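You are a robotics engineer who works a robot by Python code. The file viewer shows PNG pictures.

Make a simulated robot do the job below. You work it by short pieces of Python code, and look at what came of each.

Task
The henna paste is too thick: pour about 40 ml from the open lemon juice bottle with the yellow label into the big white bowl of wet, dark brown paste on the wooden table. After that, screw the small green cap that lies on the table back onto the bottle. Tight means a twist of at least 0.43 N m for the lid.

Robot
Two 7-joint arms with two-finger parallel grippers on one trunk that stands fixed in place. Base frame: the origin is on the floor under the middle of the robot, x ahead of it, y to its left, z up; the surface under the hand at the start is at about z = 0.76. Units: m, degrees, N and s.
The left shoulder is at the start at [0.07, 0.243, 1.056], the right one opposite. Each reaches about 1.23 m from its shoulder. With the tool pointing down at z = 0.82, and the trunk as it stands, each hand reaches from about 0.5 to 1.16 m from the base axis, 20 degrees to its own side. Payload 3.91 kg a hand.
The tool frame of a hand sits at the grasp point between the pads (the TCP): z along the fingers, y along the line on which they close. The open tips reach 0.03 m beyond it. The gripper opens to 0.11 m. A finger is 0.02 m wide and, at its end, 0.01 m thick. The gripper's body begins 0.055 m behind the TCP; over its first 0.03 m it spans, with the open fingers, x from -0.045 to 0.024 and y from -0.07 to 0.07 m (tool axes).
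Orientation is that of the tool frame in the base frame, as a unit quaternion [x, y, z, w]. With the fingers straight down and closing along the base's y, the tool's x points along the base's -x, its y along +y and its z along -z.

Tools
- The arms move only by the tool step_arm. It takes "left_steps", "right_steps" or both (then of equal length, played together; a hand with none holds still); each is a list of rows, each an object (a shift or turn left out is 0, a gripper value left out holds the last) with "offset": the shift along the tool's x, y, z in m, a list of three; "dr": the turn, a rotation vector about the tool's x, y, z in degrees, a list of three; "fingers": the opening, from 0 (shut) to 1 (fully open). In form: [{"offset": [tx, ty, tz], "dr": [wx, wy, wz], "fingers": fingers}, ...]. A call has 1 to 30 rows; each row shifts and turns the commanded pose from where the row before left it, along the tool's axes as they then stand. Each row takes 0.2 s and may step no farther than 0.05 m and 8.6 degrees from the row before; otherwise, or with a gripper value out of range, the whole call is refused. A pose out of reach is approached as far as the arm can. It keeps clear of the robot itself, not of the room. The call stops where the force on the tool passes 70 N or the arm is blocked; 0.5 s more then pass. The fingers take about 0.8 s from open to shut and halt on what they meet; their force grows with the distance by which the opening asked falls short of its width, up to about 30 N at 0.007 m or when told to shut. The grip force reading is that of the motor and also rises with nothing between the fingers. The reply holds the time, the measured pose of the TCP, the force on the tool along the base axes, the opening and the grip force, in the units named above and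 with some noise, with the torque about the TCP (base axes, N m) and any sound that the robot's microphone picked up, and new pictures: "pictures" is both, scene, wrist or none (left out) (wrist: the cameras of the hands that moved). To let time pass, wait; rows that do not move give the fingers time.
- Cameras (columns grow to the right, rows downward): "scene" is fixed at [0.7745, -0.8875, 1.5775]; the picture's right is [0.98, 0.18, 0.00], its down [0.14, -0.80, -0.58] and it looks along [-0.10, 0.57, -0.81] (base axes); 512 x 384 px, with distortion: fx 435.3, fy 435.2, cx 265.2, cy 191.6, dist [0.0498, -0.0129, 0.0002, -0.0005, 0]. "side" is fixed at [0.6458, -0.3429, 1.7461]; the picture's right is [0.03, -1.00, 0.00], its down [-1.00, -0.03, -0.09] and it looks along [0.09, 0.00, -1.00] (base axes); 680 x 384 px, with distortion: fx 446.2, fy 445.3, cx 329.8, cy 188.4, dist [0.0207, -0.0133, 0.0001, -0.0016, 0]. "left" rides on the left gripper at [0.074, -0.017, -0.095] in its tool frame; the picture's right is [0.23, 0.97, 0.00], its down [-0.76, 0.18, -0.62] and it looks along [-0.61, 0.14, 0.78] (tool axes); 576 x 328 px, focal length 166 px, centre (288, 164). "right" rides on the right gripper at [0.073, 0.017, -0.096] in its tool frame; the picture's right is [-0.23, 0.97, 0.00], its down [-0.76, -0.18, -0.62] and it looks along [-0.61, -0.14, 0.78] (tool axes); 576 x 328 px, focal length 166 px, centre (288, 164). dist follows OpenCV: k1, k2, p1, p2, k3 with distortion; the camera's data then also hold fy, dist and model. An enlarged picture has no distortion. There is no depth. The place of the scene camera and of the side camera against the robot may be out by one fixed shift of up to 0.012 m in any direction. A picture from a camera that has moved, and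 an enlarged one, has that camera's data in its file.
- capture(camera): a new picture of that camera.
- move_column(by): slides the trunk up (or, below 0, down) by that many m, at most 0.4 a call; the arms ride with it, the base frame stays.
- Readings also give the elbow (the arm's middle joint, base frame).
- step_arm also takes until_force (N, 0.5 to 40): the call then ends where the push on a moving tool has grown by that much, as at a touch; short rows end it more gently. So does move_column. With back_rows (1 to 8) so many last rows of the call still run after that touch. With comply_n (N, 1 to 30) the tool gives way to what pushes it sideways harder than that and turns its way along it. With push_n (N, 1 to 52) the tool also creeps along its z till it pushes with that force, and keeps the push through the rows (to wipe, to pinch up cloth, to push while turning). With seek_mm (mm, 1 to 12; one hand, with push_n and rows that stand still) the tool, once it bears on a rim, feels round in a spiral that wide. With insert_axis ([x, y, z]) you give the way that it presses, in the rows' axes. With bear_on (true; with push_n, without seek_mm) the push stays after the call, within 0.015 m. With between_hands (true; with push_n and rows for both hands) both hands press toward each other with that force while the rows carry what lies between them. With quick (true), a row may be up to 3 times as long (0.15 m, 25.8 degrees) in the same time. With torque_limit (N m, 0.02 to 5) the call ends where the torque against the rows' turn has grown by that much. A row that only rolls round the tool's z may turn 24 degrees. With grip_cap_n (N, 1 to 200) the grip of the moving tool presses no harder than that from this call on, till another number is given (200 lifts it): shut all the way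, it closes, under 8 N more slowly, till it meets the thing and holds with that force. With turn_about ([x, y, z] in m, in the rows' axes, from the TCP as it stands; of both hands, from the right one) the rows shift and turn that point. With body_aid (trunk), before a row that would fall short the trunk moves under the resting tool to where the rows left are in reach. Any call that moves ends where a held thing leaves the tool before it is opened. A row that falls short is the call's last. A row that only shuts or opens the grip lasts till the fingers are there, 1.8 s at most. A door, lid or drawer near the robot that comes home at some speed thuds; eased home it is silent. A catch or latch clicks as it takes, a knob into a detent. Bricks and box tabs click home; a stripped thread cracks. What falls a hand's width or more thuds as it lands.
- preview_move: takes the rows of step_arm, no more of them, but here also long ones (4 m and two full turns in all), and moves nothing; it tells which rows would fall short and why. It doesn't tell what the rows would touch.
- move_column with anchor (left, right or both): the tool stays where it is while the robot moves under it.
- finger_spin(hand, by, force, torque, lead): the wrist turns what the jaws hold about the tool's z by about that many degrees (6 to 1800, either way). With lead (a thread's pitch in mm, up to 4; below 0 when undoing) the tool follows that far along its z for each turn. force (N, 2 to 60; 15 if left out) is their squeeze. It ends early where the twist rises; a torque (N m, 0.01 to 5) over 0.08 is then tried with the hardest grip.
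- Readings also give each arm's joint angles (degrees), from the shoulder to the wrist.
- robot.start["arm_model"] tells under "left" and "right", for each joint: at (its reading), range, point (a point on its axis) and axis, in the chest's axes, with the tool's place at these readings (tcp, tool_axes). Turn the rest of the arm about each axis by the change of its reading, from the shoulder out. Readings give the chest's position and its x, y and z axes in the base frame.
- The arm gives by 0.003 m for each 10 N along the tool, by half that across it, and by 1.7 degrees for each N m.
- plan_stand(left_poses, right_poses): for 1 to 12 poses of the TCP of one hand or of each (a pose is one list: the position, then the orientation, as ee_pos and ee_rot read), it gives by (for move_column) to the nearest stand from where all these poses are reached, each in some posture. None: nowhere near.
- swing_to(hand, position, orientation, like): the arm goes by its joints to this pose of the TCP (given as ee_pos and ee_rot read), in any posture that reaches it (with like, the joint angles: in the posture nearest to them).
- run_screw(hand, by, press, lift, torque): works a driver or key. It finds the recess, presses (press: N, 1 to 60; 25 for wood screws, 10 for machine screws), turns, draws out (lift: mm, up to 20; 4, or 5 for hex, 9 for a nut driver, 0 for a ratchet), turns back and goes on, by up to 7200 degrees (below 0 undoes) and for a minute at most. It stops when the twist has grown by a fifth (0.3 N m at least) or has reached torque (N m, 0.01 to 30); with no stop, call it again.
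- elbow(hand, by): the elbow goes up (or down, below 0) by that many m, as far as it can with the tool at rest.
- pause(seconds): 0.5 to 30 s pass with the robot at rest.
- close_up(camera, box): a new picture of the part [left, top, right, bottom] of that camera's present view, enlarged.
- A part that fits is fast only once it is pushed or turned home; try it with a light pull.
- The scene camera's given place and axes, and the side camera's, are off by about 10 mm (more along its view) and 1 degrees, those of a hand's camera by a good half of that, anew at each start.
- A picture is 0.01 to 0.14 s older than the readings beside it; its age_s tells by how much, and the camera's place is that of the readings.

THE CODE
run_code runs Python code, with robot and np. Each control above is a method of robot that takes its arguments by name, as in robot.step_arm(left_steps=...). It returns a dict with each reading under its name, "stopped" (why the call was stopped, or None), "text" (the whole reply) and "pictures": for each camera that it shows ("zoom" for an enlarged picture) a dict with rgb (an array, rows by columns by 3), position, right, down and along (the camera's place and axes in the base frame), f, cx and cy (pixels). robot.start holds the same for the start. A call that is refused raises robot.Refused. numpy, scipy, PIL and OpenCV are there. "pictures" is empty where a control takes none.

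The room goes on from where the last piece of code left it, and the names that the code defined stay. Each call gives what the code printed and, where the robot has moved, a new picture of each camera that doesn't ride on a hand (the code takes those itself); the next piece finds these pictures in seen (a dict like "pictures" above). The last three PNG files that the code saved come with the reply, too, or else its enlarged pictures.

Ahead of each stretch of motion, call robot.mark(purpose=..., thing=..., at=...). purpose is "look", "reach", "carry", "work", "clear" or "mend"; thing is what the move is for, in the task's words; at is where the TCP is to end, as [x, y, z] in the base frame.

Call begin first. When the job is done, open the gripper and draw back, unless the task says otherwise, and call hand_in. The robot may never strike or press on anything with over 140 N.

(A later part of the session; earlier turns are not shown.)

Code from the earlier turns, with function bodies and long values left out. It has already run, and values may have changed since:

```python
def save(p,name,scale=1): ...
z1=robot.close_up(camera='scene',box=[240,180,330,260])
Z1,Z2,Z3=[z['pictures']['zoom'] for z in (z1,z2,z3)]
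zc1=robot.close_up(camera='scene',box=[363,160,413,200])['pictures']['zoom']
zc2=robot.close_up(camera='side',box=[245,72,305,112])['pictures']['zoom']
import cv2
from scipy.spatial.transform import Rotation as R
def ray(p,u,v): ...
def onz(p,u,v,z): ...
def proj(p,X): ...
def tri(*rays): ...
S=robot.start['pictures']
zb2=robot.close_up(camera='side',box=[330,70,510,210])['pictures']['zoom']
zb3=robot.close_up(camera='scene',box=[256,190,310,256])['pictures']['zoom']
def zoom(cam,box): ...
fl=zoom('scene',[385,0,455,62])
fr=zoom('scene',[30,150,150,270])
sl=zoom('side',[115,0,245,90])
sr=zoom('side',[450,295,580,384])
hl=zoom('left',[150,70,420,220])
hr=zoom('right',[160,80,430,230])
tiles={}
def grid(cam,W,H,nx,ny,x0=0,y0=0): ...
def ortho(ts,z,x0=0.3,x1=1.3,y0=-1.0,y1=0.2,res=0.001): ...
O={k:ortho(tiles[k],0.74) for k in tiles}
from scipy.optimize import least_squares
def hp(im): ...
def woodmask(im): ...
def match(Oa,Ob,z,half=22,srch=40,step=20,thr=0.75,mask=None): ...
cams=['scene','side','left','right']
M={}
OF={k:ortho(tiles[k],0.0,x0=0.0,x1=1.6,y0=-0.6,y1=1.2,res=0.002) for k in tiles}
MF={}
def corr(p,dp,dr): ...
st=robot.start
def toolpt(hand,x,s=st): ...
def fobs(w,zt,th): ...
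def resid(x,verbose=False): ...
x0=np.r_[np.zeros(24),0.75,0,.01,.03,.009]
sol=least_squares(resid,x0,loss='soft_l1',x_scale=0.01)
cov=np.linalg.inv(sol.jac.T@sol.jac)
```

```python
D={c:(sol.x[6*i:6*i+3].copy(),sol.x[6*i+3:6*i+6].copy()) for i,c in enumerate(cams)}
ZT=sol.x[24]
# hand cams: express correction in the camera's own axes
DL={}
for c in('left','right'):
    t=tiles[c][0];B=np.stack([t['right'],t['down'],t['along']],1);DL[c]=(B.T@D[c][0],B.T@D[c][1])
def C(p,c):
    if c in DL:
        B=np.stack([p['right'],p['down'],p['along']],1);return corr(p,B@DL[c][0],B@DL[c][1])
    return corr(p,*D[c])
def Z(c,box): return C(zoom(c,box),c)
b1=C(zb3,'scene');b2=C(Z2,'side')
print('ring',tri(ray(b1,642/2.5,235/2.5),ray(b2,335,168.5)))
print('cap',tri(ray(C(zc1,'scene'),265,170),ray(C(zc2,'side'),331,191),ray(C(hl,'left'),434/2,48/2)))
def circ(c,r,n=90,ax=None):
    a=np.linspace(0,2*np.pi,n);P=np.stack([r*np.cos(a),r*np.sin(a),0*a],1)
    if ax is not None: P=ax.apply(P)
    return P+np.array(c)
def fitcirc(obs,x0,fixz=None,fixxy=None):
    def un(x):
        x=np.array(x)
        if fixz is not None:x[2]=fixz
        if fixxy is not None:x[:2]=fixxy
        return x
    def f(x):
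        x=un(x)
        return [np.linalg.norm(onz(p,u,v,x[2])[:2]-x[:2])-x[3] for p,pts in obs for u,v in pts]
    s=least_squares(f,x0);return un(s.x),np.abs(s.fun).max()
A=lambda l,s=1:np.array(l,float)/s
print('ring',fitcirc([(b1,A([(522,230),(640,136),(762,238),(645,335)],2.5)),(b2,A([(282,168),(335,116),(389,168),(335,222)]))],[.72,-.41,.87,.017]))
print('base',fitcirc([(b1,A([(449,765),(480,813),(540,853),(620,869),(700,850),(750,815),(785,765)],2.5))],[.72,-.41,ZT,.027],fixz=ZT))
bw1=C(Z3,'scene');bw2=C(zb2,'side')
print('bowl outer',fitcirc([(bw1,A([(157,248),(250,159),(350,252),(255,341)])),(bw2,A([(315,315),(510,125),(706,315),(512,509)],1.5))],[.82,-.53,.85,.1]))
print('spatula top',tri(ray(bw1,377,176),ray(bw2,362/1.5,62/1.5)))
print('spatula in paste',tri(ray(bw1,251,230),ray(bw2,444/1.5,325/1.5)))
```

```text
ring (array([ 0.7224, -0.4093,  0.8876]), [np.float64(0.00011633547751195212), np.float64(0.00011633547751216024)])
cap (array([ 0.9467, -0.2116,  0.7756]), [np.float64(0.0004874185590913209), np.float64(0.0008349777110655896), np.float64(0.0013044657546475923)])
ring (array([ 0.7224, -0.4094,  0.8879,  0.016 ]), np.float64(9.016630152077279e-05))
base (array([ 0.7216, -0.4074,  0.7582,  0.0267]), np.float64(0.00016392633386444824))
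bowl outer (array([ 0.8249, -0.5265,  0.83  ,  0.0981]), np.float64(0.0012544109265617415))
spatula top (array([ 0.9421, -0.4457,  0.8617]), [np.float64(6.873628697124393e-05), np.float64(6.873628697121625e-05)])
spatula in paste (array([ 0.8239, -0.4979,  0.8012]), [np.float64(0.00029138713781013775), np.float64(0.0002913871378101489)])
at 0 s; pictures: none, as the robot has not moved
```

```python
BXY=np.array([0.7224,-0.4093])
def axdist(p,u,v,c=BXY):
    o,d=ray(p,u,v);t=-((o[:2]-c)@d[:2])/(d[:2]@d[:2]);X=o+t*d
    return np.linalg.norm(X[:2]-c),X[2]
def oncyl(p,u,v,r,c=BXY):
    o,d=ray(p,u,v);a=d[:2]@d[:2];b=2*(o[:2]-c)@d[:2];cc=(o[:2]-c)@(o[:2]-c)-r*r
    return [round(float((o+t*d)[2]),4) for t in np.sort(np.roots([a,b,cc]).real)]
for uv in [(438,300),(833,320),(433,600),(816,580),(443,740),(800,720),(745,160),(545,200),(455,480),(815,490)]:
    print(uv,axdist(b1,uv[0]/2.5,uv[1]/2.5))
print('top far',oncyl(b1,652/2.5,73/2.5,0.0132))
print('label top near',oncyl(b1,630/2.5,622/2.5,0.0275),'label bottom',oncyl(b1,620/2.5,807/2.5,0.0275),'base',oncyl(b1,618/2.5,869/2.5,0.027))
print('liquid far',oncyl(b1,640/2.5,328/2.5,0.026),oncyl(b1,500/2.5,375/2.5,0.026),oncyl(b1,770/2.5,375/2.5,0.026))
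def draw(p,curves,scale=2.5,col=(255,0,0)):
    im=cv2.resize(p['rgb'],None,fx=scale,fy=scale,interpolation=cv2.INTER_CUBIC)
    for P in curves:
        uv=proj(p,P)*scale
        for u,v in uv: cv2.circle(im,(int(round(u)),int(round(v))),1,col,-1)
    return im
n1=Z('scene',[266,192,300,222])
save(n1,'b.png',2.5)
save(draw(b1,[circ([*BXY,z],r) for z,r in[(0.76,.027),(0.90,.0132),(0.863,.0275),(0.828,.026)]]),'a.png')
save(draw(b2,[circ([*BXY,z],r) for z,r in[(0.76,.027),(0.90,.0132),(0.863,.0275),(0.828,.026)]],4)[250:1200,800:1800],'c.png')
```

```text
(438, 300) (np.float64(0.027228153776472256), np.float64(0.8718184484590336))
(833, 320) (np.float64(0.026280414608700054), np.float64(0.8717940171651309))
(433, 600) (np.float64(0.027775774425359785), np.float64(0.7933809193158332))
(816, 580) (np.float64(0.027379987720998478), np.float64(0.8045974703675697))
(443, 740) (np.float64(0.026203234632809918), np.float64(0.7525115314978227))
(800, 720) (np.float64(0.02702182496331902), np.float64(0.7644639892613653))
(745, 160) (np.float64(0.012887168558668642), np.float64(0.9067115046878303))
(545, 200) (np.float64(0.013120626011414505), np.float64(0.8951815516762653))
(455, 480) (np.float64(0.024723272961285847), np.float64(0.8258929814296421))
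(815, 490) (np.float64(0.026023692646458346), np.float64(0.8285318824494339))
top far [0.9429, 0.9063]
label top near [0.8335, 0.7415] label bottom [0.7816, 0.6833] base [0.7622, 0.6635]
liquid far [0.9045, 0.826] [0.8806, 0.8249] [0.8844, 0.8282]
at 0 s; pictures: b.png, a.png, c.png
```

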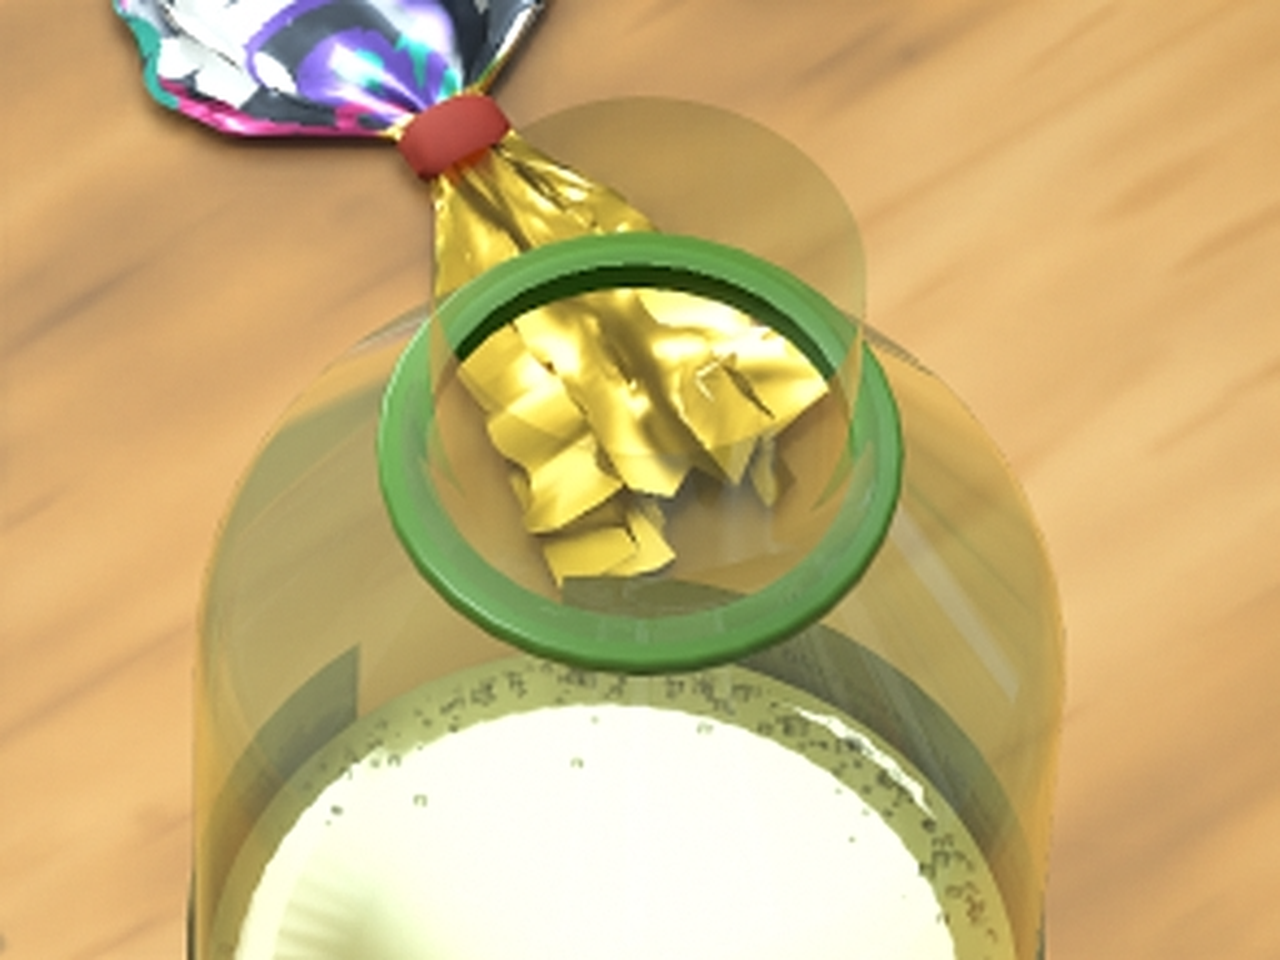

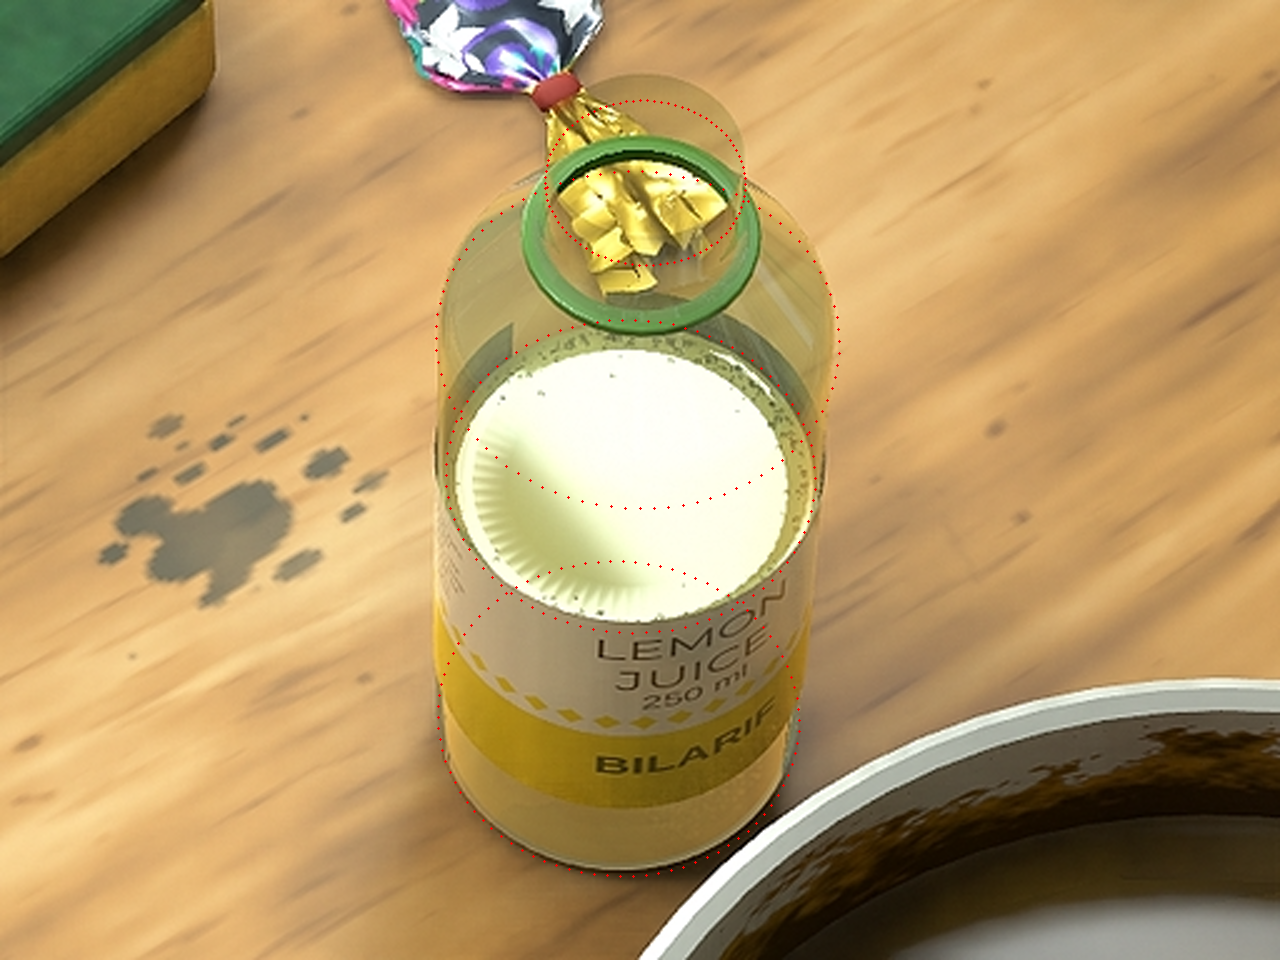

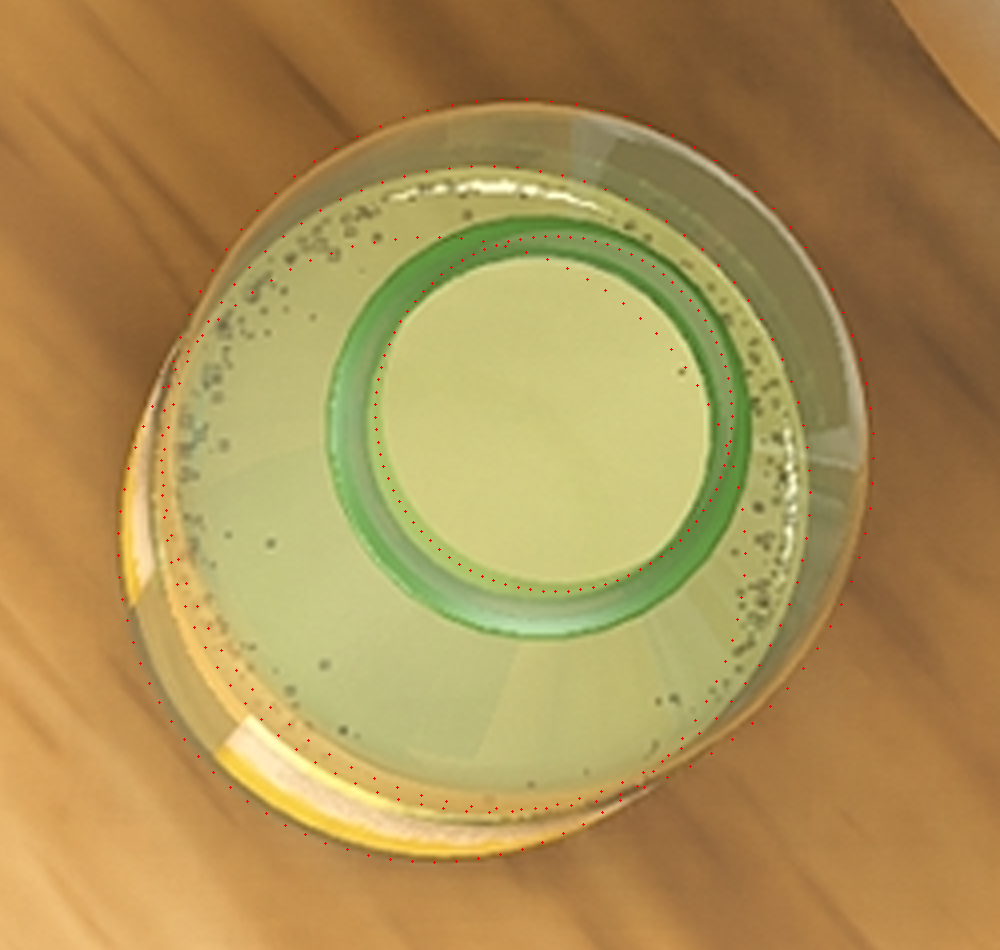

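```python
AM=robot.start['arm_model']
def fk(hand,q,s=st,pts=False):
    m=AM[hand];Rm=np.eye(3);t=np.zeros(3);P=[]
    for i in range(7):
        a=np.array(m['axis'][i]);a=a/np.linalg.norm(a);p=np.array(m['point'][i])
        P.append(Rm@p+t)
        Ri=R.from_rotvec(a*np.radians(q[i]-m['at'][i])).as_matrix()
        t=Rm@(p-Ri@p)+t;Rm=Rm@Ri
    Cx=np.array(s['chest axes']).T;cp=np.array(s['chest position'])
    pos=Cx@(Rm@np.array(m['tcp'])+t)+cp;rot=R.from_matrix(Cx@Rm@np.array(m['tool_axes']).T)
    if pts: return pos,rot,np.array(P)@Cx.T+cp
    return pos,rot
for h in('left','right'):
    p,r,P=fk(h,st[h+'_joint angles'],pts=True);print(p,r.as_quat(),P[3],st[h+'_ee_pos'],st[h+'_elbow'])
def ik(hand,pos,rot,q0,w=0.0005):
    q0=np.array(q0,float);rg=np.array(AM[hand]['range'])
    def f(q):
        p,r=fk(hand,q);return np.r_[(p-pos)*10,(r*rot.inv()).as_rotvec()*3,(q-q0)*w]
    s=least_squares(f,np.clip(q0,rg[:,0]+.1,rg[:,1]-.1),bounds=(rg[:,0],rg[:,1]));return s.x,np.linalg.norm(s.fun[:6])
def siderot(yaw,pitch):
    y,p=np.radians([yaw,pitch]);z=np.array([np.cos(y)*np.cos(p),np.sin(y)*np.cos(p),-np.sin(p)])
    x=np.array([np.cos(y)*np.sin(p),np.sin(y)*np.sin(p),np.cos(p)]);return R.from_matrix(np.stack([x,np.cross(z,x),z],1))
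def rows_from(poses,p0,r0,fing=None):
    rows=[]
    for i,(p,r) in enumerate(poses):
        row={'offset':[float(v) for v in r0.inv().apply(p-p0)],'dr':[float(v) for v in (r0.inv()*r).as_rotvec(degrees=True)]}
        if fing is not None: row['fingers']=float(fing[i] if np.ndim(fing) else fing)
        rows.append(row);p0,r0=p,r
    return rows
RG=siderot(-25,13);PG=np.r_[BXY,0.825]
r0=R.from_quat(st['right_ee_rot']);p0=np.array(st['right_ee_pos'])
rv=(r0.inv()*RG).as_rotvec(degrees=True);print(rv,np.linalg.norm(rv))
PP=PG-RG.apply([0,0,0.085])+[0,0,0.015]
q=st['right_joint angles'];poses=[]
for t in np.linspace(0,1,13)[1:]:
    p=p0+(PP-p0)*t;r=r0*R.from_rotvec(rv*t,degrees=True);poses.append((p,r))
    q,e=ik('right',p,r,q);print(np.round(q),round(e,3),fk('right',q,pts=True)[2][3],r.apply([0,0,1]))
pv=robot.preview_move(right_steps=rows_from(poses+[(PG,RG)],p0,r0));print(pv['text'],pv.keys())
```

```text
[ 0.8965 -0.127   1.1355] [-0.0005  1.     -0.0015  0.0042] [0.6084 0.2249 1.1132] [0.906, -0.1315, 1.125] [0.6075, 0.2254, 1.1121]
[ 0.504  -0.5975  1.136 ] [-0.0002  1.     -0.0018  0.0031] [ 0.0349 -0.752   1.2389] [0.5144, -0.6038, 1.1273] [0.0347, -0.7528, 1.2393]
[  99.1505   22.0443 -124.3372] 160.55060934113598
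[ 11. 113.   1. 117. 109. -96.  15.] 0.0 [ 0.0645 -0.7416  1.2686] [-0.0208 -0.1438 -0.9894]
[  4. 116.   4. 121. 103. -93.   9.] 0.0 [ 0.0888 -0.7275  1.2984] [-0.0125 -0.2875 -0.9577]
[ -2. 120.   7. 124.  96. -91.   4.] 0.0 [ 0.1166 -0.7106  1.3264] [ 0.0223 -0.4213 -0.9066]
[ -8. 123.   9. 128.  89. -88.   1.] 0.0 [ 0.1479 -0.6909  1.3514] [ 0.0818 -0.538  -0.839 ]
[-14. 127.  10. 131.  80. -86.  -2.] 0.0 [ 0.1828 -0.6684  1.3727] [ 0.1628 -0.6311 -0.7584]
[-19. 131.  11. 134.  72. -84.  -4.] 0.0 [ 0.2209 -0.6433  1.3892] [ 0.2608 -0.6957 -0.6693]
[-24. 136.  11. 136.  62. -83.  -5.] 0.0 [ 0.2615 -0.6158  1.4001] [ 0.3706 -0.7283 -0.5764]
[-29. 140.  11. 138.  53. -84.  -6.] 0.0 [ 0.3033 -0.586   1.4053] [ 0.4861 -0.727  -0.4849]
[-34. 144.  10. 139.  43. -84.  -8.] 0.0 [ 0.3449 -0.5541  1.4048] [ 0.6012 -0.692  -0.3997]
[-38. 147.   9. 139.  32. -86. -12.] 0.0 [ 0.3818 -0.5322  1.3923] [ 0.7095 -0.6251 -0.3254]
[-43. 147.   9. 139.  22. -88. -19.] 0.0 [ 0.4086 -0.5321  1.3654] [ 0.8052 -0.53   -0.2661]
[-47. 147.   9. 138.  11. -89. -27.] 0.0 [ 0.4295 -0.5322  1.3405] [ 0.8831 -0.4118 -0.225 ]
every row is in reach dict_keys(['stopped', 'text', 'every row is in reach', 'pictures'])
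at 0 s; pictures: scene, side
```

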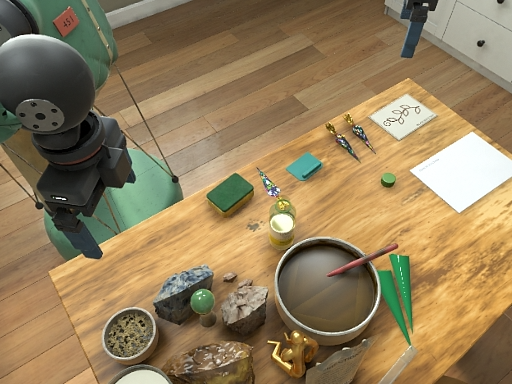

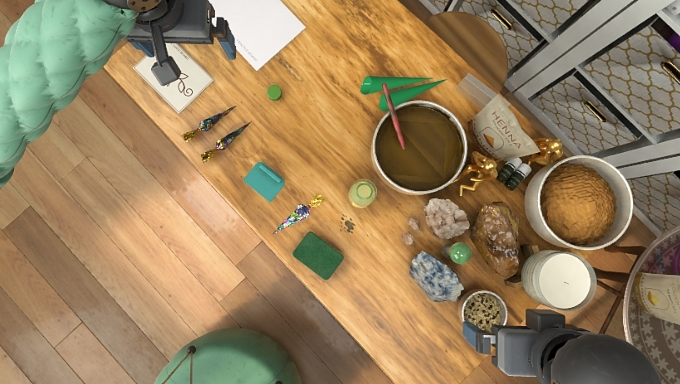

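```python
print(z1.keys(), z1['text'])
c_=robot.capture(camera='right');print(c_.keys(),c_['text'])
# bottle model (height above base)
H=0.1465
def rin(h,Ri=0.0258,rn=0.0118): return np.interp(h,[0.0,0.104,0.127,H],[Ri,Ri,rn,rn])
hs=np.linspace(0.002,H,600);dh=hs[1]-hs[0]
def seg(r,d):
    d=np.clip(d,-r,r);return r*r*np.arccos(d/r)-d*np.sqrt(r*r-d*d)
def vol(tilt,head=0,Ri=0.0258,rn=0.0118):
    t=np.radians(tilt);d=rn-head/np.sin(t)-(H-hs)/np.tan(t);return seg(rin(hs,Ri,rn),d).sum()*dh*1e6
print('full',(np.pi*rin(hs)**2).sum()*dh*1e6,'now',np.pi*.0258**2*.065*1e6)
print([(t,round(vol(t))) for t in range(70,92,1)])
# hand sample points
def handpts(op,side=1):
    P=[]
    for s in(-1,1):
        for z,th,w in[(0.03,.011,.01),(0.015,.012,.01),(0,.018,.011),(-.02,.02,.012),(-.05,.028,.013)]:
            for x in(-w,w):
                for y in(op/2,op/2+th):P.append([x,s*y,z])
    for x in(-.045,-.01,.024):
        for y in np.linspace(-.07,.07,7):
            for z in(-.055,-.085,-.12):P.append([x,y,z])
    for x in(.055,.10):
        for y in(-.005,.04):
            for z in(-.083,-.125):P.append([x,side*y,z])
    for a in np.linspace(0,6.28,9):
        for z in(-.15,-.19,-.23):P.append([.047*np.cos(a),.047*np.sin(a),z])
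    return np.array(P)
BOWL=np.array([0.8249,-0.5265])
def dcyl(P,c,r,zt):
    a=np.linalg.norm(P[:,:2]-c,axis=1)-r;b=P[:,2]-zt
    return np.where((a>0)&(b>0),np.hypot(a,b),np.maximum(a,b)).min()
def bez(Ps,t):
    Ps=[np.array(p,float) for p in Ps]
    while len(Ps)>1: Ps=[a+(b-a)*t for a,b in zip(Ps,Ps[1:])]
    return Ps[0]
def ease(t,a=0.25):
    t=np.clip(t,0,1);v=1/(1-a)
    return v*t*t/(2*a) if t<a else (1-v*(1-t)**2/(2*a) if t>1-a else v*(t-a/2))
def slerp(a,b,t): return a*R.from_rotvec((a.inv()*b).as_rotvec()*t)
zg=RG.apply([0,0,1]);PP=PG-0.075*zg
N=28;poses=[];fing=[]
for i in range(1,N+1):
    s=ease(i/N);poses.append((bez([p0,[0.54,-0.47,1.05],PG-0.16*zg+[0,0,.02],PP],s),slerp(r0,RG,ease(i/(N-2),0.2))));fing.append(1-0.27*s)
rows=rows_from(poses,p0,r0,fing)
for (p,r),f,row in zip(poses,fing,rows):
    P=p+r.apply(handpts(f*.11));print(p,round(np.linalg.norm(row['offset']),3),round(np.linalg.norm(row['dr']),1),'bottle %.3f bowl %.3f zmin %.3f'%(dcyl(P,BXY,.027,.907),dcyl(P,BOWL,.1,.83),P[:,2].min()))
P=PG+RG.apply(handpts(.08));print(dcyl(P,BXY,.027,.907),dcyl(P,BOWL,.1,.83),P[:,2].min())
print(robot.preview_move(right_steps=rows)['text'])
```

```text
dict_keys(['stopped', 'text', '4.80 times; it has an f, cx and cy of its own', 'pictures']) 4.80 times; it has an f, cx and cy of its own
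dict_keys(['stopped', 'text', 'taken', 'pictures']) taken
full 248.85289601019434 now 135.92603270580815
[(70, 206), (71, 202), (72, 198), (73, 193), (74, 187), (75, 180), (76, 173), (77, 165), (78, 157), (79, 148), (80, 139), (81, 130), (82, 121), (83, 112), (84, 103), (85, 94), (86, 85), (87, 76), (88, 67), (89, 59), (90, 51), (91, 43)]
[ 0.5147 -0.6024  1.1265] 0.002 0.7 bottle 0.282 bowl 0.334 zmin 1.096
[ 0.5155 -0.5983  1.1241] 0.005 2.2 bottle 0.278 bowl 0.331 zmin 1.092
[ 0.5168 -0.5915  1.1199] 0.008 3.7 bottle 0.273 bowl 0.327 zmin 1.085
[ 0.5187 -0.582   1.1139] 0.011 5.2 bottle 0.266 bowl 0.322 zmin 1.076
[ 0.5213 -0.5699  1.1057] 0.015 6.7 bottle 0.258 bowl 0.314 zmin 1.063
[ 0.5245 -0.5553  1.0952] 0.018 7.7 bottle 0.248 bowl 0.306 zmin 1.049
[ 0.5286 -0.5382  1.082 ] 0.022 7.7 bottle 0.237 bowl 0.294 zmin 1.032
[ 0.5332 -0.5203  1.0672] 0.024 7.7 bottle 0.225 bowl 0.277 zmin 1.014
[ 0.538  -0.5029  1.0517] 0.024 7.7 bottle 0.213 bowl 0.260 zmin 0.996
[ 0.5432 -0.4862  1.0357] 0.024 7.7 bottle 0.195 bowl 0.243 zmin 0.979
[ 0.5486 -0.4702  1.0195] 0.023 7.7 bottle 0.170 bowl 0.227 zmin 0.962
[ 0.5543 -0.4551  1.0031] 0.023 7.7 bottle 0.146 bowl 0.211 zmin 0.946
[ 0.5604 -0.4409  0.9866] 0.023 7.7 bottle 0.122 bowl 0.196 zmin 0.930
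[ 0.5667 -0.4278  0.9703] 0.022 7.7 bottle 0.099 bowl 0.183 zmin 0.916
[ 0.5734 -0.4158  0.9542] 0.021 7.7 bottle 0.079 bowl 0.171 zmin 0.902
[ 0.5805 -0.4051  0.9385] 0.02 7.7 bottle 0.061 bowl 0.161 zmin 0.889
[ 0.5879 -0.3957  0.9234] 0.019 7.7 bottle 0.049 bowl 0.153 zmin 0.878
[ 0.5957 -0.3878  0.909 ] 0.018 7.7 bottle 0.044 bowl 0.146 zmin 0.867
[ 0.6038 -0.3814  0.8954] 0.017 7.7 bottle 0.040 bowl 0.142 zmin 0.853
[ 0.6124 -0.3767  0.8827] 0.016 7.7 bottle 0.041 bowl 0.138 zmin 0.841
[ 0.6214 -0.3737  0.8712] 0.015 7.7 bottle 0.042 bowl 0.134 zmin 0.831
[ 0.6301 -0.3725  0.8617] 0.013 6.7 bottle 0.041 bowl 0.121 zmin 0.824
[ 0.6377 -0.3729  0.8545] 0.01 5.2 bottle 0.040 bowl 0.110 zmin 0.819
[ 0.6442 -0.3741  0.8494] 0.008 3.7 bottle 0.038 bowl 0.101 zmin 0.816
[ 0.6494 -0.3757  0.8458] 0.006 2.2 bottle 0.036 bowl 0.094 zmin 0.814
[ 0.6531 -0.3771  0.8435] 0.005 0.7 bottle 0.033 bowl 0.089 zmin 0.812
[ 0.6554 -0.3781  0.8423] 0.003 0.0 bottle 0.031 bowl 0.087 zmin 0.811
[ 0.6562 -0.3784  0.8419] 0.001 0.0 bottle 0.031 bowl 0.086 zmin 0.810
0.01307646391835111 0.011583255795811709 0.793525655073577
every row is in reach
at 0 s; pictures: scene, side
```

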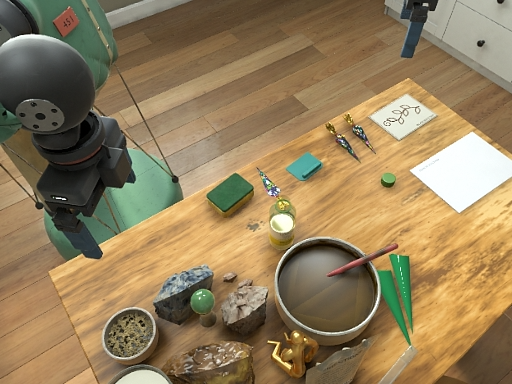

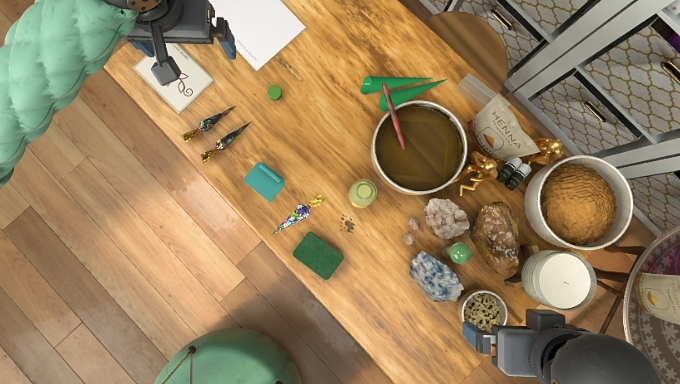

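```python
bowl_ref=[Z('scene',[285,232,370,296]),Z('scene',[270,230,385,345]),Z('side',[365,95,475,200])]
cap_ref=Z('left',[225,62,280,96])
def show(r,h):
    print('stopped',r['stopped'],'t',r['time_s'])
    for k in('ee_pos','ee_rot','wrist_force','moment','opening','grasp_force','joint angles','elbow'): print(' ',h,k,r.get(h+'_'+k))
def pose(r,h): return np.array(r[h+'_ee_pos']),R.from_quat(r[h+'_ee_rot'])
robot.mark(purpose='reach',thing='lemon juice bottle',at=[float(v) for v in PG])
cur=robot.step_arm(right_steps=rows,pictures='wrist');print(cur['text'])
cmdR=poses[-1]
w1=C(cur['pictures']['right'],'right')
def bottle_curves(base,rot=None,lv=None):
    rot=rot or R.identity()
    return [circ(np.array(base)+rot.apply([0,0,h]),r,60,rot) for h,r in[(0,.027),(.104,.027),(.128,.016),(H,.013)]+([(lv,.0258)] if lv else [])]
wz=Z('right',[130,0,400,180])
save(draw(wz,bottle_curves([*BXY,.76],lv=.067),2.5),'a.png')
```

```text
time_s: 6.9
left_ee_pos: [0.9055, -0.1312, 1.125]
left_ee_rot: [0.0, 1.0, 0.001, -0.001]
left_wrist_force: [-0.4, -0.8, -0.1]
left_moment: [-0.05, -0.02, -0.04]
left_opening: 0.1101
left_grasp_force: 0.1
left_joint angles: [94.1, 1.6, -61.9, 59.0, 77.9, -115.8, 55.6]
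left_elbow: [0.61, 0.2263, 1.1132]
right_ee_pos: [0.6555, -0.3794, 0.8431]
right_ee_rot: [0.764, -0.17, 0.608, 0.134]
right_wrist_force: [0.1, -0.6, 0.7]
right_moment: [-0.03, -0.04, -0.01]
right_opening: 0.0807
right_grasp_force: 0.1
right_joint angles: [-51.5, 135.3, 16.6, 138.2, 6.2, -91.9, -39.3]
right_elbow: [0.4018, -0.6134, 1.2706]
right joints allow a turn about the tool's z of: [230.0, -140.0]
trunk travel left (down, up): [-0.501, 0.439]
chest position: [0.0106, -0.0046, 1.0556]
chest axes: [[0.9999, 0.0, -0.0102], [0.0, 1.0, 0.0034], [0.0102, -0.0034, 0.9999]]
at 7 s; pictures: scene, side, a.png
```

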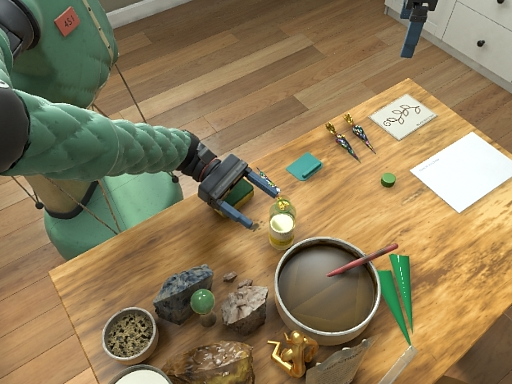

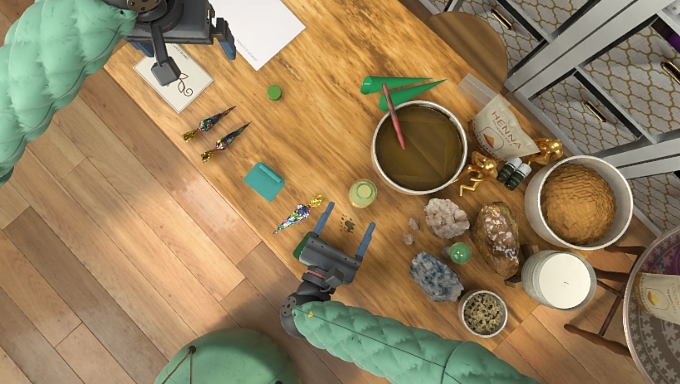

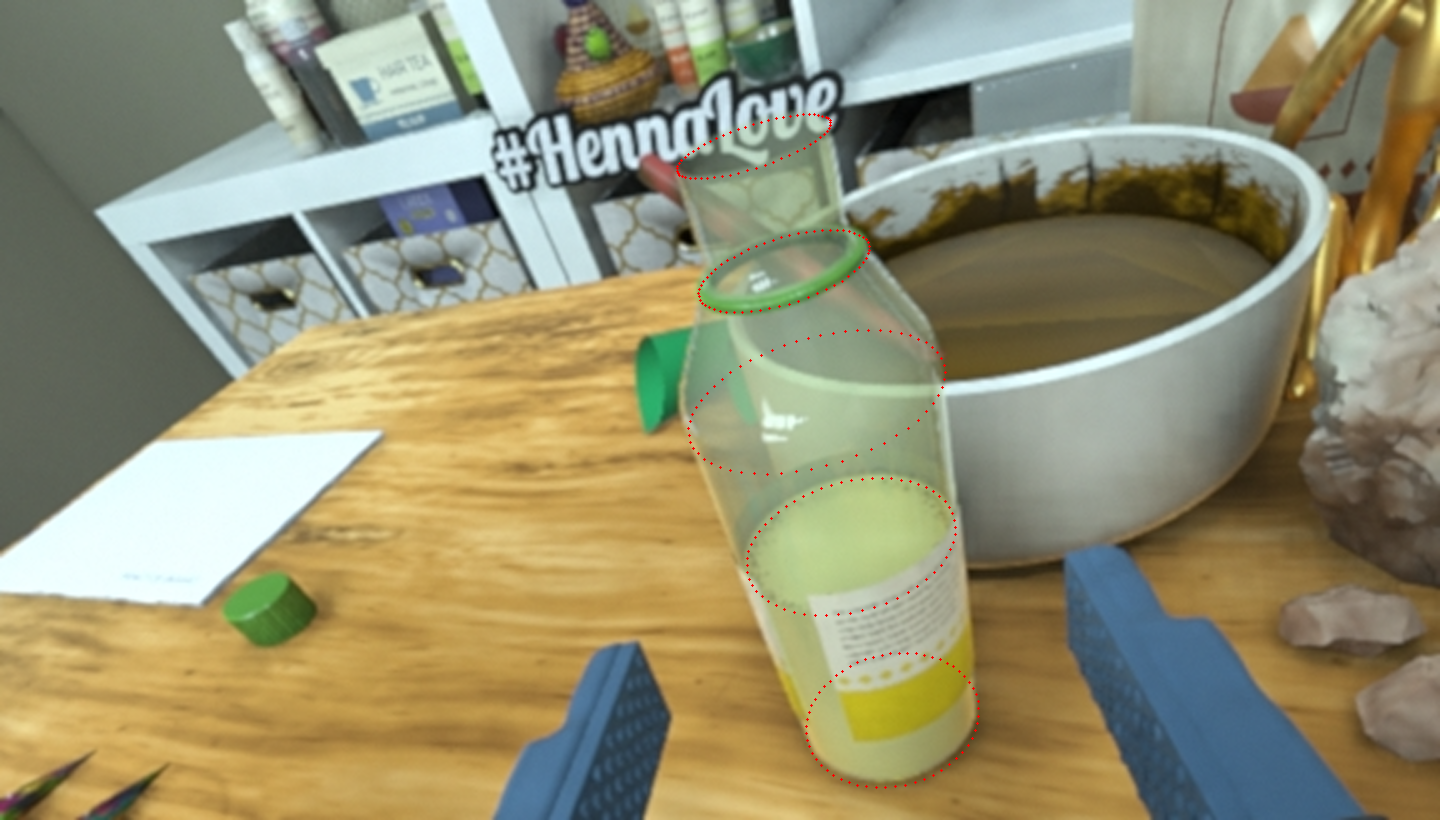

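```python
N=8
poses=[(PP+(PG-PP)*ease(i/N,0.35),RG) for i in range(1,N+1)]
rows=rows_from(poses,*cmdR)+[{'fingers':0.0}]
cur=robot.step_arm(right_steps=rows,grip_cap_n=20);show(cur,'right');print(cur['text'][-400:])
cmdR=(PG,RG)
wz=Z('right',[130,0,430,220])
save(draw(wz,bottle_curves([*BXY,.76],lv=.067),2.5),'a.png')
s1=Z('scene',[230,170,330,256]);s2=Z('side',[310,160,410,250])
save(np.hstack([draw(s1,bottle_curves([*BXY,.76]),1.5)[:576],draw(s2,bottle_curves([*BXY,.76]),1.5)[:576]]),'b.png')
```

```text
stopped None t 10.4
  right ee_pos [0.7204, -0.4093, 0.8263]
  right ee_rot [0.763, -0.17, 0.609, 0.134]
  right wrist_force [0.1, 0.4, -0.1]
  right moment [0.0, 0.03, 0.02]
  right opening 0.053
  right grasp_force 17.9
  right joint angles [-53.1, 135.5, 16.7, 129.4, 5.2, -84.3, -39.4]
  right elbow [0.405, -0.616, 1.2627]
0, 0.03, 0.02]
right_opening: 0.053
right_grasp_force: 17.9
right_joint angles: [-53.1, 135.5, 16.7, 129.4, 5.2, -84.3, -39.4]
right_elbow: [0.405, -0.616, 1.2627]
right joints allow a turn about the tool's z of: [230.0, -140.0]
trunk travel left (down, up): [-0.501, 0.439]
chest position: [0.0108, -0.0047, 1.0556]
chest axes: [[0.9999, 0.0, -0.0104], [0.0, 1.0, 0.0035], [0.0104, -0.0035, 0.9999]]
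at 10 s; pictures: scene, side, a.png, b.png
```

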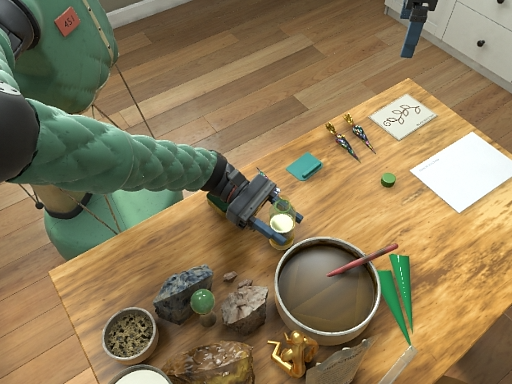

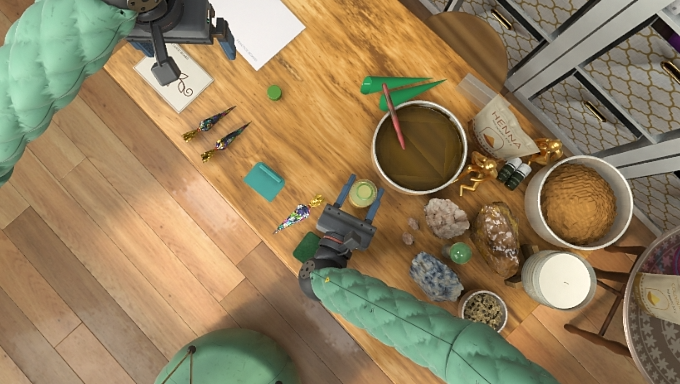

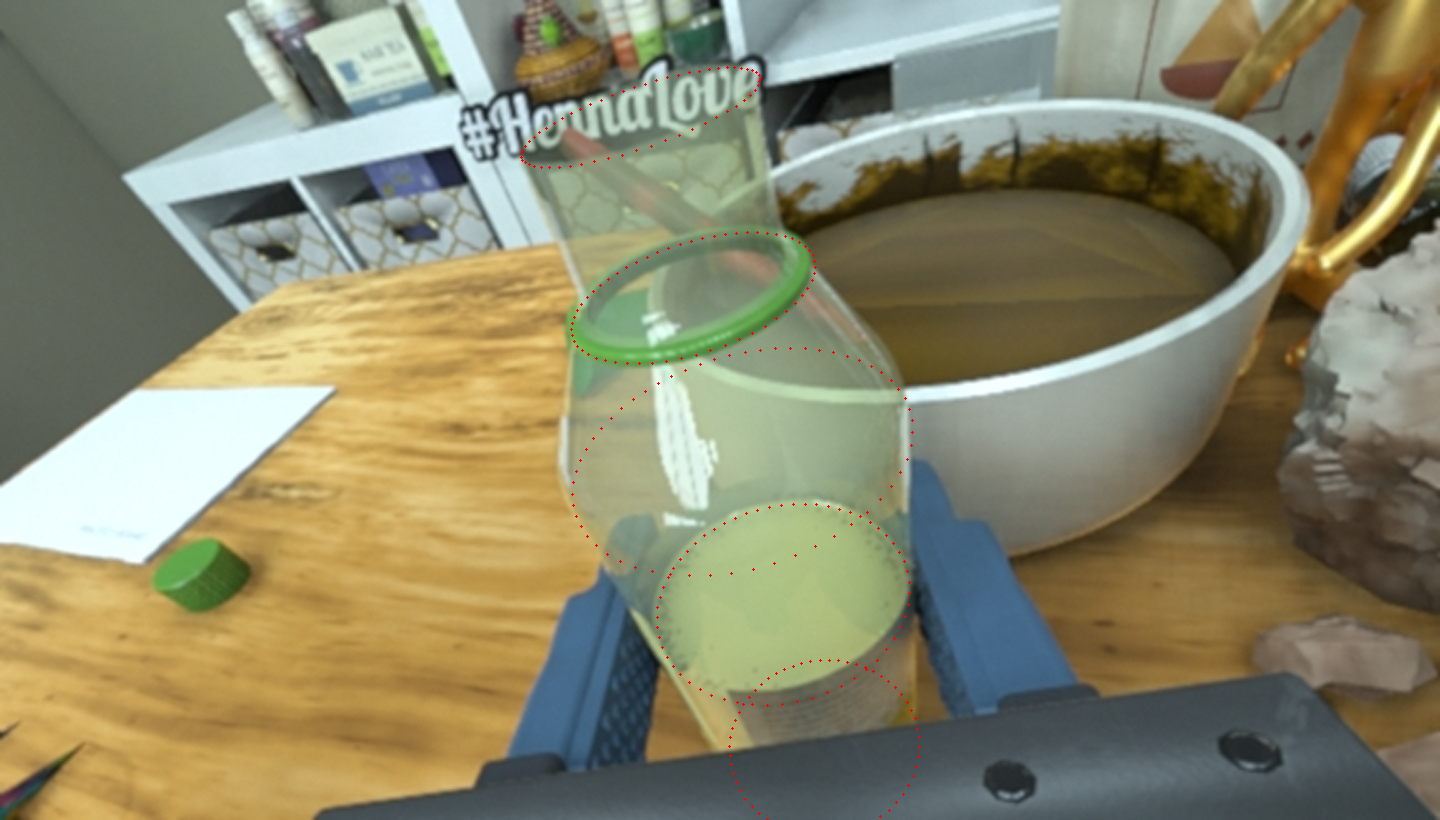

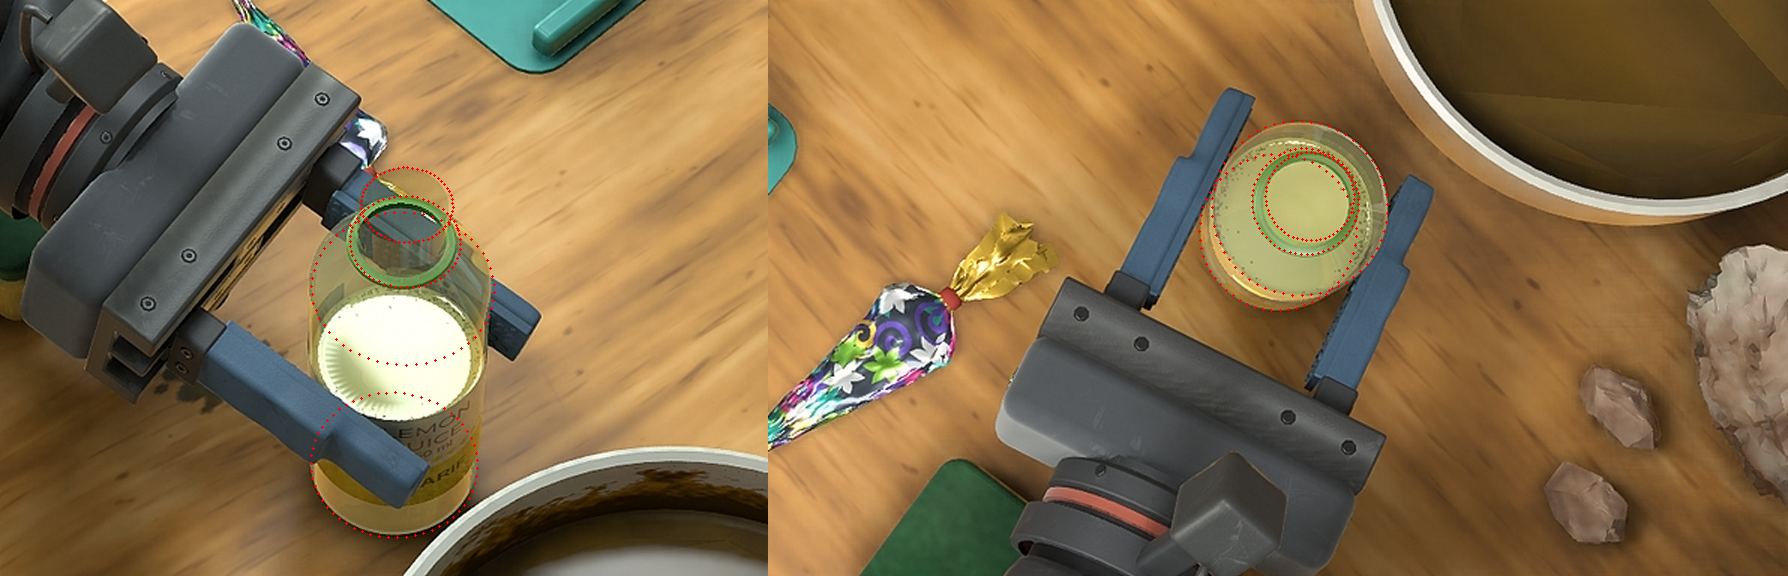

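```python
# tool pose from the (finer) raw hand-camera pose
def camB(p):
    return R.from_matrix(np.stack([p['right'],p['down'],p['along']],1))
CT={}
for h in('left','right'):
    p=st['pictures'][h];tp,tr=pose(st,h);CT[h]=(tr.inv().apply(p['position']-tp),tr.inv()*camB(p));print(CT[h][0],CT[h][1].as_matrix().T)
grip_img=wz
# bottle in the corrected camera frame and in tool frame
Bc=camB(wz);BinC=(Bc.inv().apply(np.r_[BXY,.76]-wz['position']),Bc.inv())
tp,tr=pose(cur,'right');BinT=(tr.inv().apply(np.r_[BXY,.76]-tp),tr.inv());grip_pose=(tp,tr)
print('fig head',tri(ray(bw2,800/1.5,393/1.5),ray(C(hr,'right'),572/2,451/2),ray(bw1,197,343)))
print('fig elbow',tri(ray(bw2,735/1.5,347/1.5),ray(bw1,228,353)))
PSI=np.radians(-85);dP=np.array([np.cos(PSI),np.sin(PSI),0]);AX=np.cross([0,0,1],dP)
def tiltrot(a): return R.from_rotvec(AX*np.radians(a))*RG
PT=np.array([0.803,-0.458,0.897])
bp=np.vstack([circ([0,0,h],r,16) for h,r in[(0,.027),(.025,.027),(.05,.027),(.08,.027),(.109,.027),(.128,.016),(H,.013)]])
bpT=BinT[0]+BinT[1].apply(bp)
spat=np.linspace([0.8239,-0.4979,0.8012],[0.9421,-0.4457,0.8617],30)
N=22;poses=[];tl=[]
for i in range(1,N+1):
    s=ease(i/(N-4),0.3);a=72*ease((i-3)/(N-3),0.3);tl.append(a)
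    poses.append((bez([PG,PG+[0,0,.06],PG+[0.01,0,.09],PT],s),tiltrot(a)))
rows=rows_from(poses,*cmdR)
for (p,r),a in zip(poses+[(PT,tiltrot(80)),(PT,tiltrot(88)),(PT,tiltrot(95))],tl+[80,88,95]):
    P=p+r.apply(np.vstack([handpts(.054),bpT]));lip=p+r.apply(BinT[0]+BinT[1].apply(np.array([0,0,H])+.012*dP))
    print(p,round(a),'lip',lip,'bowl %.3f spat %.3f fig %.3f'%(dcyl(P,BOWL,.1,.83),np.linalg.norm(P[:,None]-spat,axis=2).min(),dcyl(P,np.array([.775,-.655]),.04,.90)))
print(robot.preview_move(right_steps=rows+rows_from([(PT,tiltrot(92))],*poses[-1]))['text'])
```

```text
[ 0.0732 -0.0182 -0.0948] [[ 0.2287  0.9735 -0.0009]
 [-0.7618  0.1783 -0.6228]
 [-0.6061  0.1431  0.7824]]
[ 0.0735  0.0177 -0.0956] [[-0.2274  0.9738  0.0007]
 [-0.7608 -0.1772 -0.6244]
 [-0.6079 -0.1425  0.7811]]
fig head (array([ 0.7816, -0.6533,  0.8827]), [np.float64(0.00021753510197069617), np.float64(7.281132994526003e-05), np.float64(0.00020034644110486225)])
fig elbow (array([ 0.8121, -0.6399,  0.8287]), [np.float64(0.00013938790437502405), np.float64(0.00013938790437528233)])
[ 0.7224 -0.4093  0.8263] 0 lip [ 0.7257 -0.4212  0.9065] bowl 0.014 spat 0.102 fig 0.162
[ 0.7224 -0.4093  0.8302] 0 lip [ 0.7258 -0.4212  0.9104] bowl 0.014 spat 0.103 fig 0.162
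[ 0.7225 -0.4093  0.8365] 0 lip [ 0.7259 -0.4212  0.9167] bowl 0.017 spat 0.104 fig 0.162
[ 0.7229 -0.4094  0.8449] 0 lip [ 0.7263 -0.4219  0.925 ] bowl 0.018 spat 0.106 fig 0.162
[ 0.7237 -0.4096  0.8549] 2 lip [ 0.7273 -0.4241  0.9347] bowl 0.019 spat 0.107 fig 0.161
[ 0.7254 -0.4102  0.8656] 4 lip [ 0.7292 -0.428   0.9447] bowl 0.023 spat 0.107 fig 0.160
[ 0.7279 -0.4112  0.8752] 8 lip [ 0.7322 -0.4336  0.9531] bowl 0.027 spat 0.108 fig 0.159
[ 0.7315 -0.4129  0.8835] 12 lip [ 0.7362 -0.441   0.9594] bowl 0.028 spat 0.109 fig 0.157
[ 0.7362 -0.4154  0.8902] 17 lip [ 0.7416 -0.4501  0.9634] bowl 0.029 spat 0.109 fig 0.155
[ 0.7423 -0.4188  0.8956] 22 lip [ 0.7482 -0.4602  0.9651] bowl 0.030 spat 0.105 fig 0.152
[ 0.7499 -0.4232  0.8994] 28 lip [ 0.7564 -0.471   0.9646] bowl 0.029 spat 0.100 fig 0.149
[ 0.7591 -0.4289  0.9016] 33 lip [ 0.7661 -0.4826  0.962 ] bowl 0.027 spat 0.093 fig 0.143
[ 0.7699 -0.4358  0.9022] 39 lip [ 0.7774 -0.495   0.9572] bowl 0.023 spat 0.084 fig 0.132
[ 0.7805 -0.4428  0.9014] 44 lip [ 0.7884 -0.5068  0.9505] bowl 0.019 spat 0.075 fig 0.119
[ 0.7898 -0.449   0.8999] 50 lip [ 0.7981 -0.5174  0.9428] bowl 0.017 spat 0.067 fig 0.106
[ 0.7969 -0.4538  0.8985] 55 lip [ 0.8055 -0.526   0.9346] bowl 0.017 spat 0.061 fig 0.089
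[ 0.8015 -0.4569  0.8974] 60 lip [ 0.8103 -0.532   0.9268] bowl 0.019 spat 0.055 fig 0.075
[ 0.803 -0.458  0.897] 64 lip [ 0.812  -0.5351  0.9207] bowl 0.018 spat 0.053 fig 0.066
[ 0.803 -0.458  0.897] 68 lip [ 0.8121 -0.5363  0.9162] bowl 0.018 spat 0.053 fig 0.060
[ 0.803 -0.458  0.897] 70 lip [ 0.8122 -0.537   0.9129] bowl 0.018 spat 0.053 fig 0.056
[ 0.803 -0.458  0.897] 72 lip [ 0.8122 -0.5374  0.9109] bowl 0.018 spat 0.053 fig 0.054
[ 0.803 -0.458  0.897] 72 lip [ 0.8123 -0.5375  0.9103] bowl 0.018 spat 0.053 fig 0.053
[ 0.803 -0.458  0.897] 80 lip [ 0.8123 -0.5386  0.899 ] bowl 0.018 spat 0.054 fig 0.044
[ 0.803 -0.458  0.897] 88 lip [ 0.8123 -0.5381  0.8877] bowl 0.018 spat 0.056 fig 0.042
[ 0.803 -0.458  0.897] 95 lip [ 0.8122 -0.5363  0.8779] bowl 0.018 spat 0.059 fig 0.041
every row is in reach
at 10 s; pictures: scene, side
```

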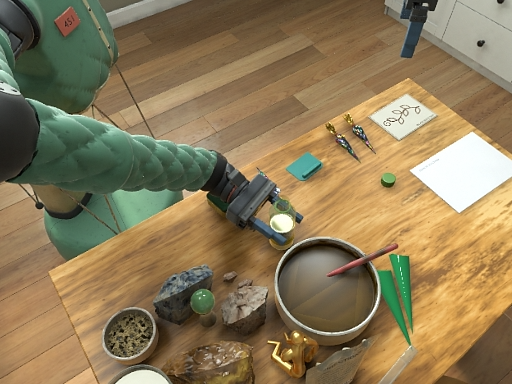

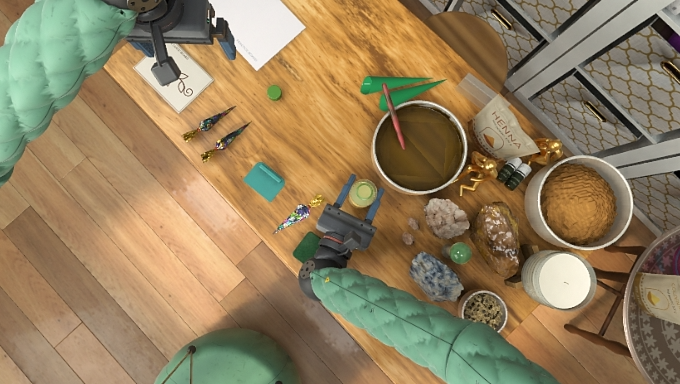

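```python
N=22;poses=[]
for i in range(1,N+1):
    s=ease(i/(N-4),0.3);a=68*ease((i-3)/(N-3),0.3)
    poses.append((bez([PG,PG+[0,0,.06],PG+[0.01,0,.09],PT],s),tiltrot(a)))
robot.mark(purpose='carry',thing='lemon juice bottle',at=[float(v) for v in PT])
cur=robot.step_arm(right_steps=rows_from(poses,*cmdR));show(cur,'right');cmdR=poses[-1];TILT=68
def bottle_now(w):
    Bc=camB(w);return w['position']+Bc.apply(BinC[0]),Bc*BinC[1]
def rin(h,Ri=0.0258,rn=0.0118): return np.interp(h,[0.0,0.108,0.129,H],[Ri,Ri,rn,rn])
def bottle_curves(base,rot=None,lv=None):
    rot=R.identity() if rot is None else rot
    return [circ(np.array(base)+rot.apply([0,0,h]),r,60,rot) for h,r in[(0,.027),(.128,.016),(H,.013)]+([(lv,.0258)] if lv else [])]
def vol_at(base,rot,zl):
    ax=rot.apply([0,0,1]);s=np.sqrt(1-ax[2]**2);d=(base[2]+hs*ax[2]-zl)/s
    return seg(rin(hs),d).sum()*dh*1e6
from scipy.optimize import brentq
def surf(base,rot,V):
    zl=brentq(lambda z:vol_at(base,rot,z)-V,.7,1.2)
    ax=rot.apply([0,0,1]);s=np.sqrt(1-ax[2]**2);up=(np.array([0,0,1])-ax*ax[2])/s;e=np.cross(ax,up)
    h=hs[::8];d=(zl-base[2]-h*ax[2])/s;r=rin(h);m=np.abs(d)<r;w=np.sqrt(np.maximum(r*r-d*d,0))
    c=base+h[:,None]*ax+d[:,None]*up
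    return np.vstack([(c+w[:,None]*e)[m],(c-w[:,None]*e)[m]]),zl
def box_around(cam,X,w,h):
    u,v=proj(C(S[cam],cam),X)[0];return [u-w/2,v-h/2,u+w/2,v+h/2]
def look(V):
    w=Z('right',[130,0,430,220]);base,rot=bottle_now(w);ax=rot.apply([0,0,1])
    sf,zl=surf(base,rot,V);t=np.degrees(np.arccos(ax[2]));zlip=base[2]+H*ax[2]-.0118*np.sin(np.radians(t))
    print('tilt %.2f level %.4f lip %.4f hold %.1f'%(t,zl,zlip,vol_at(base,rot,zlip)))
    a=Z('scene',box_around('scene',base+ax*.11-[0,0,.02],112,100));b=Z('side',box_around('side',base+ax*.085,110,64))
    cv=bottle_curves(base,rot)+[sf]
    save(draw(w,cv,2.2),'a.png');save(draw(a,cv,2.2),'b.png');save(draw(b,cv,2),'c.png')
    return w,a,b,base,rot
L68=look(137)
```

```text
stopped None t 14.9
  right ee_pos [0.8017, -0.4554, 0.8992]
  right ee_rot [0.738, -0.472, 0.373, -0.304]
  right wrist_force [-0.1, -0.3, -2.2]
  right moment [-0.05, 0.02, 0.01]
  right opening 0.053
  right grasp_force 17.9
  right joint angles [-42.7, 113.6, 27.0, 116.9, 31.6, -29.9, -26.7]
  right elbow [0.2508, -0.7327, 1.2049]
tilt 67.87 level 0.8989 lip 0.9175 hold 215.8
at 15 s; pictures: scene, side, a.png, b.png, c.png
```

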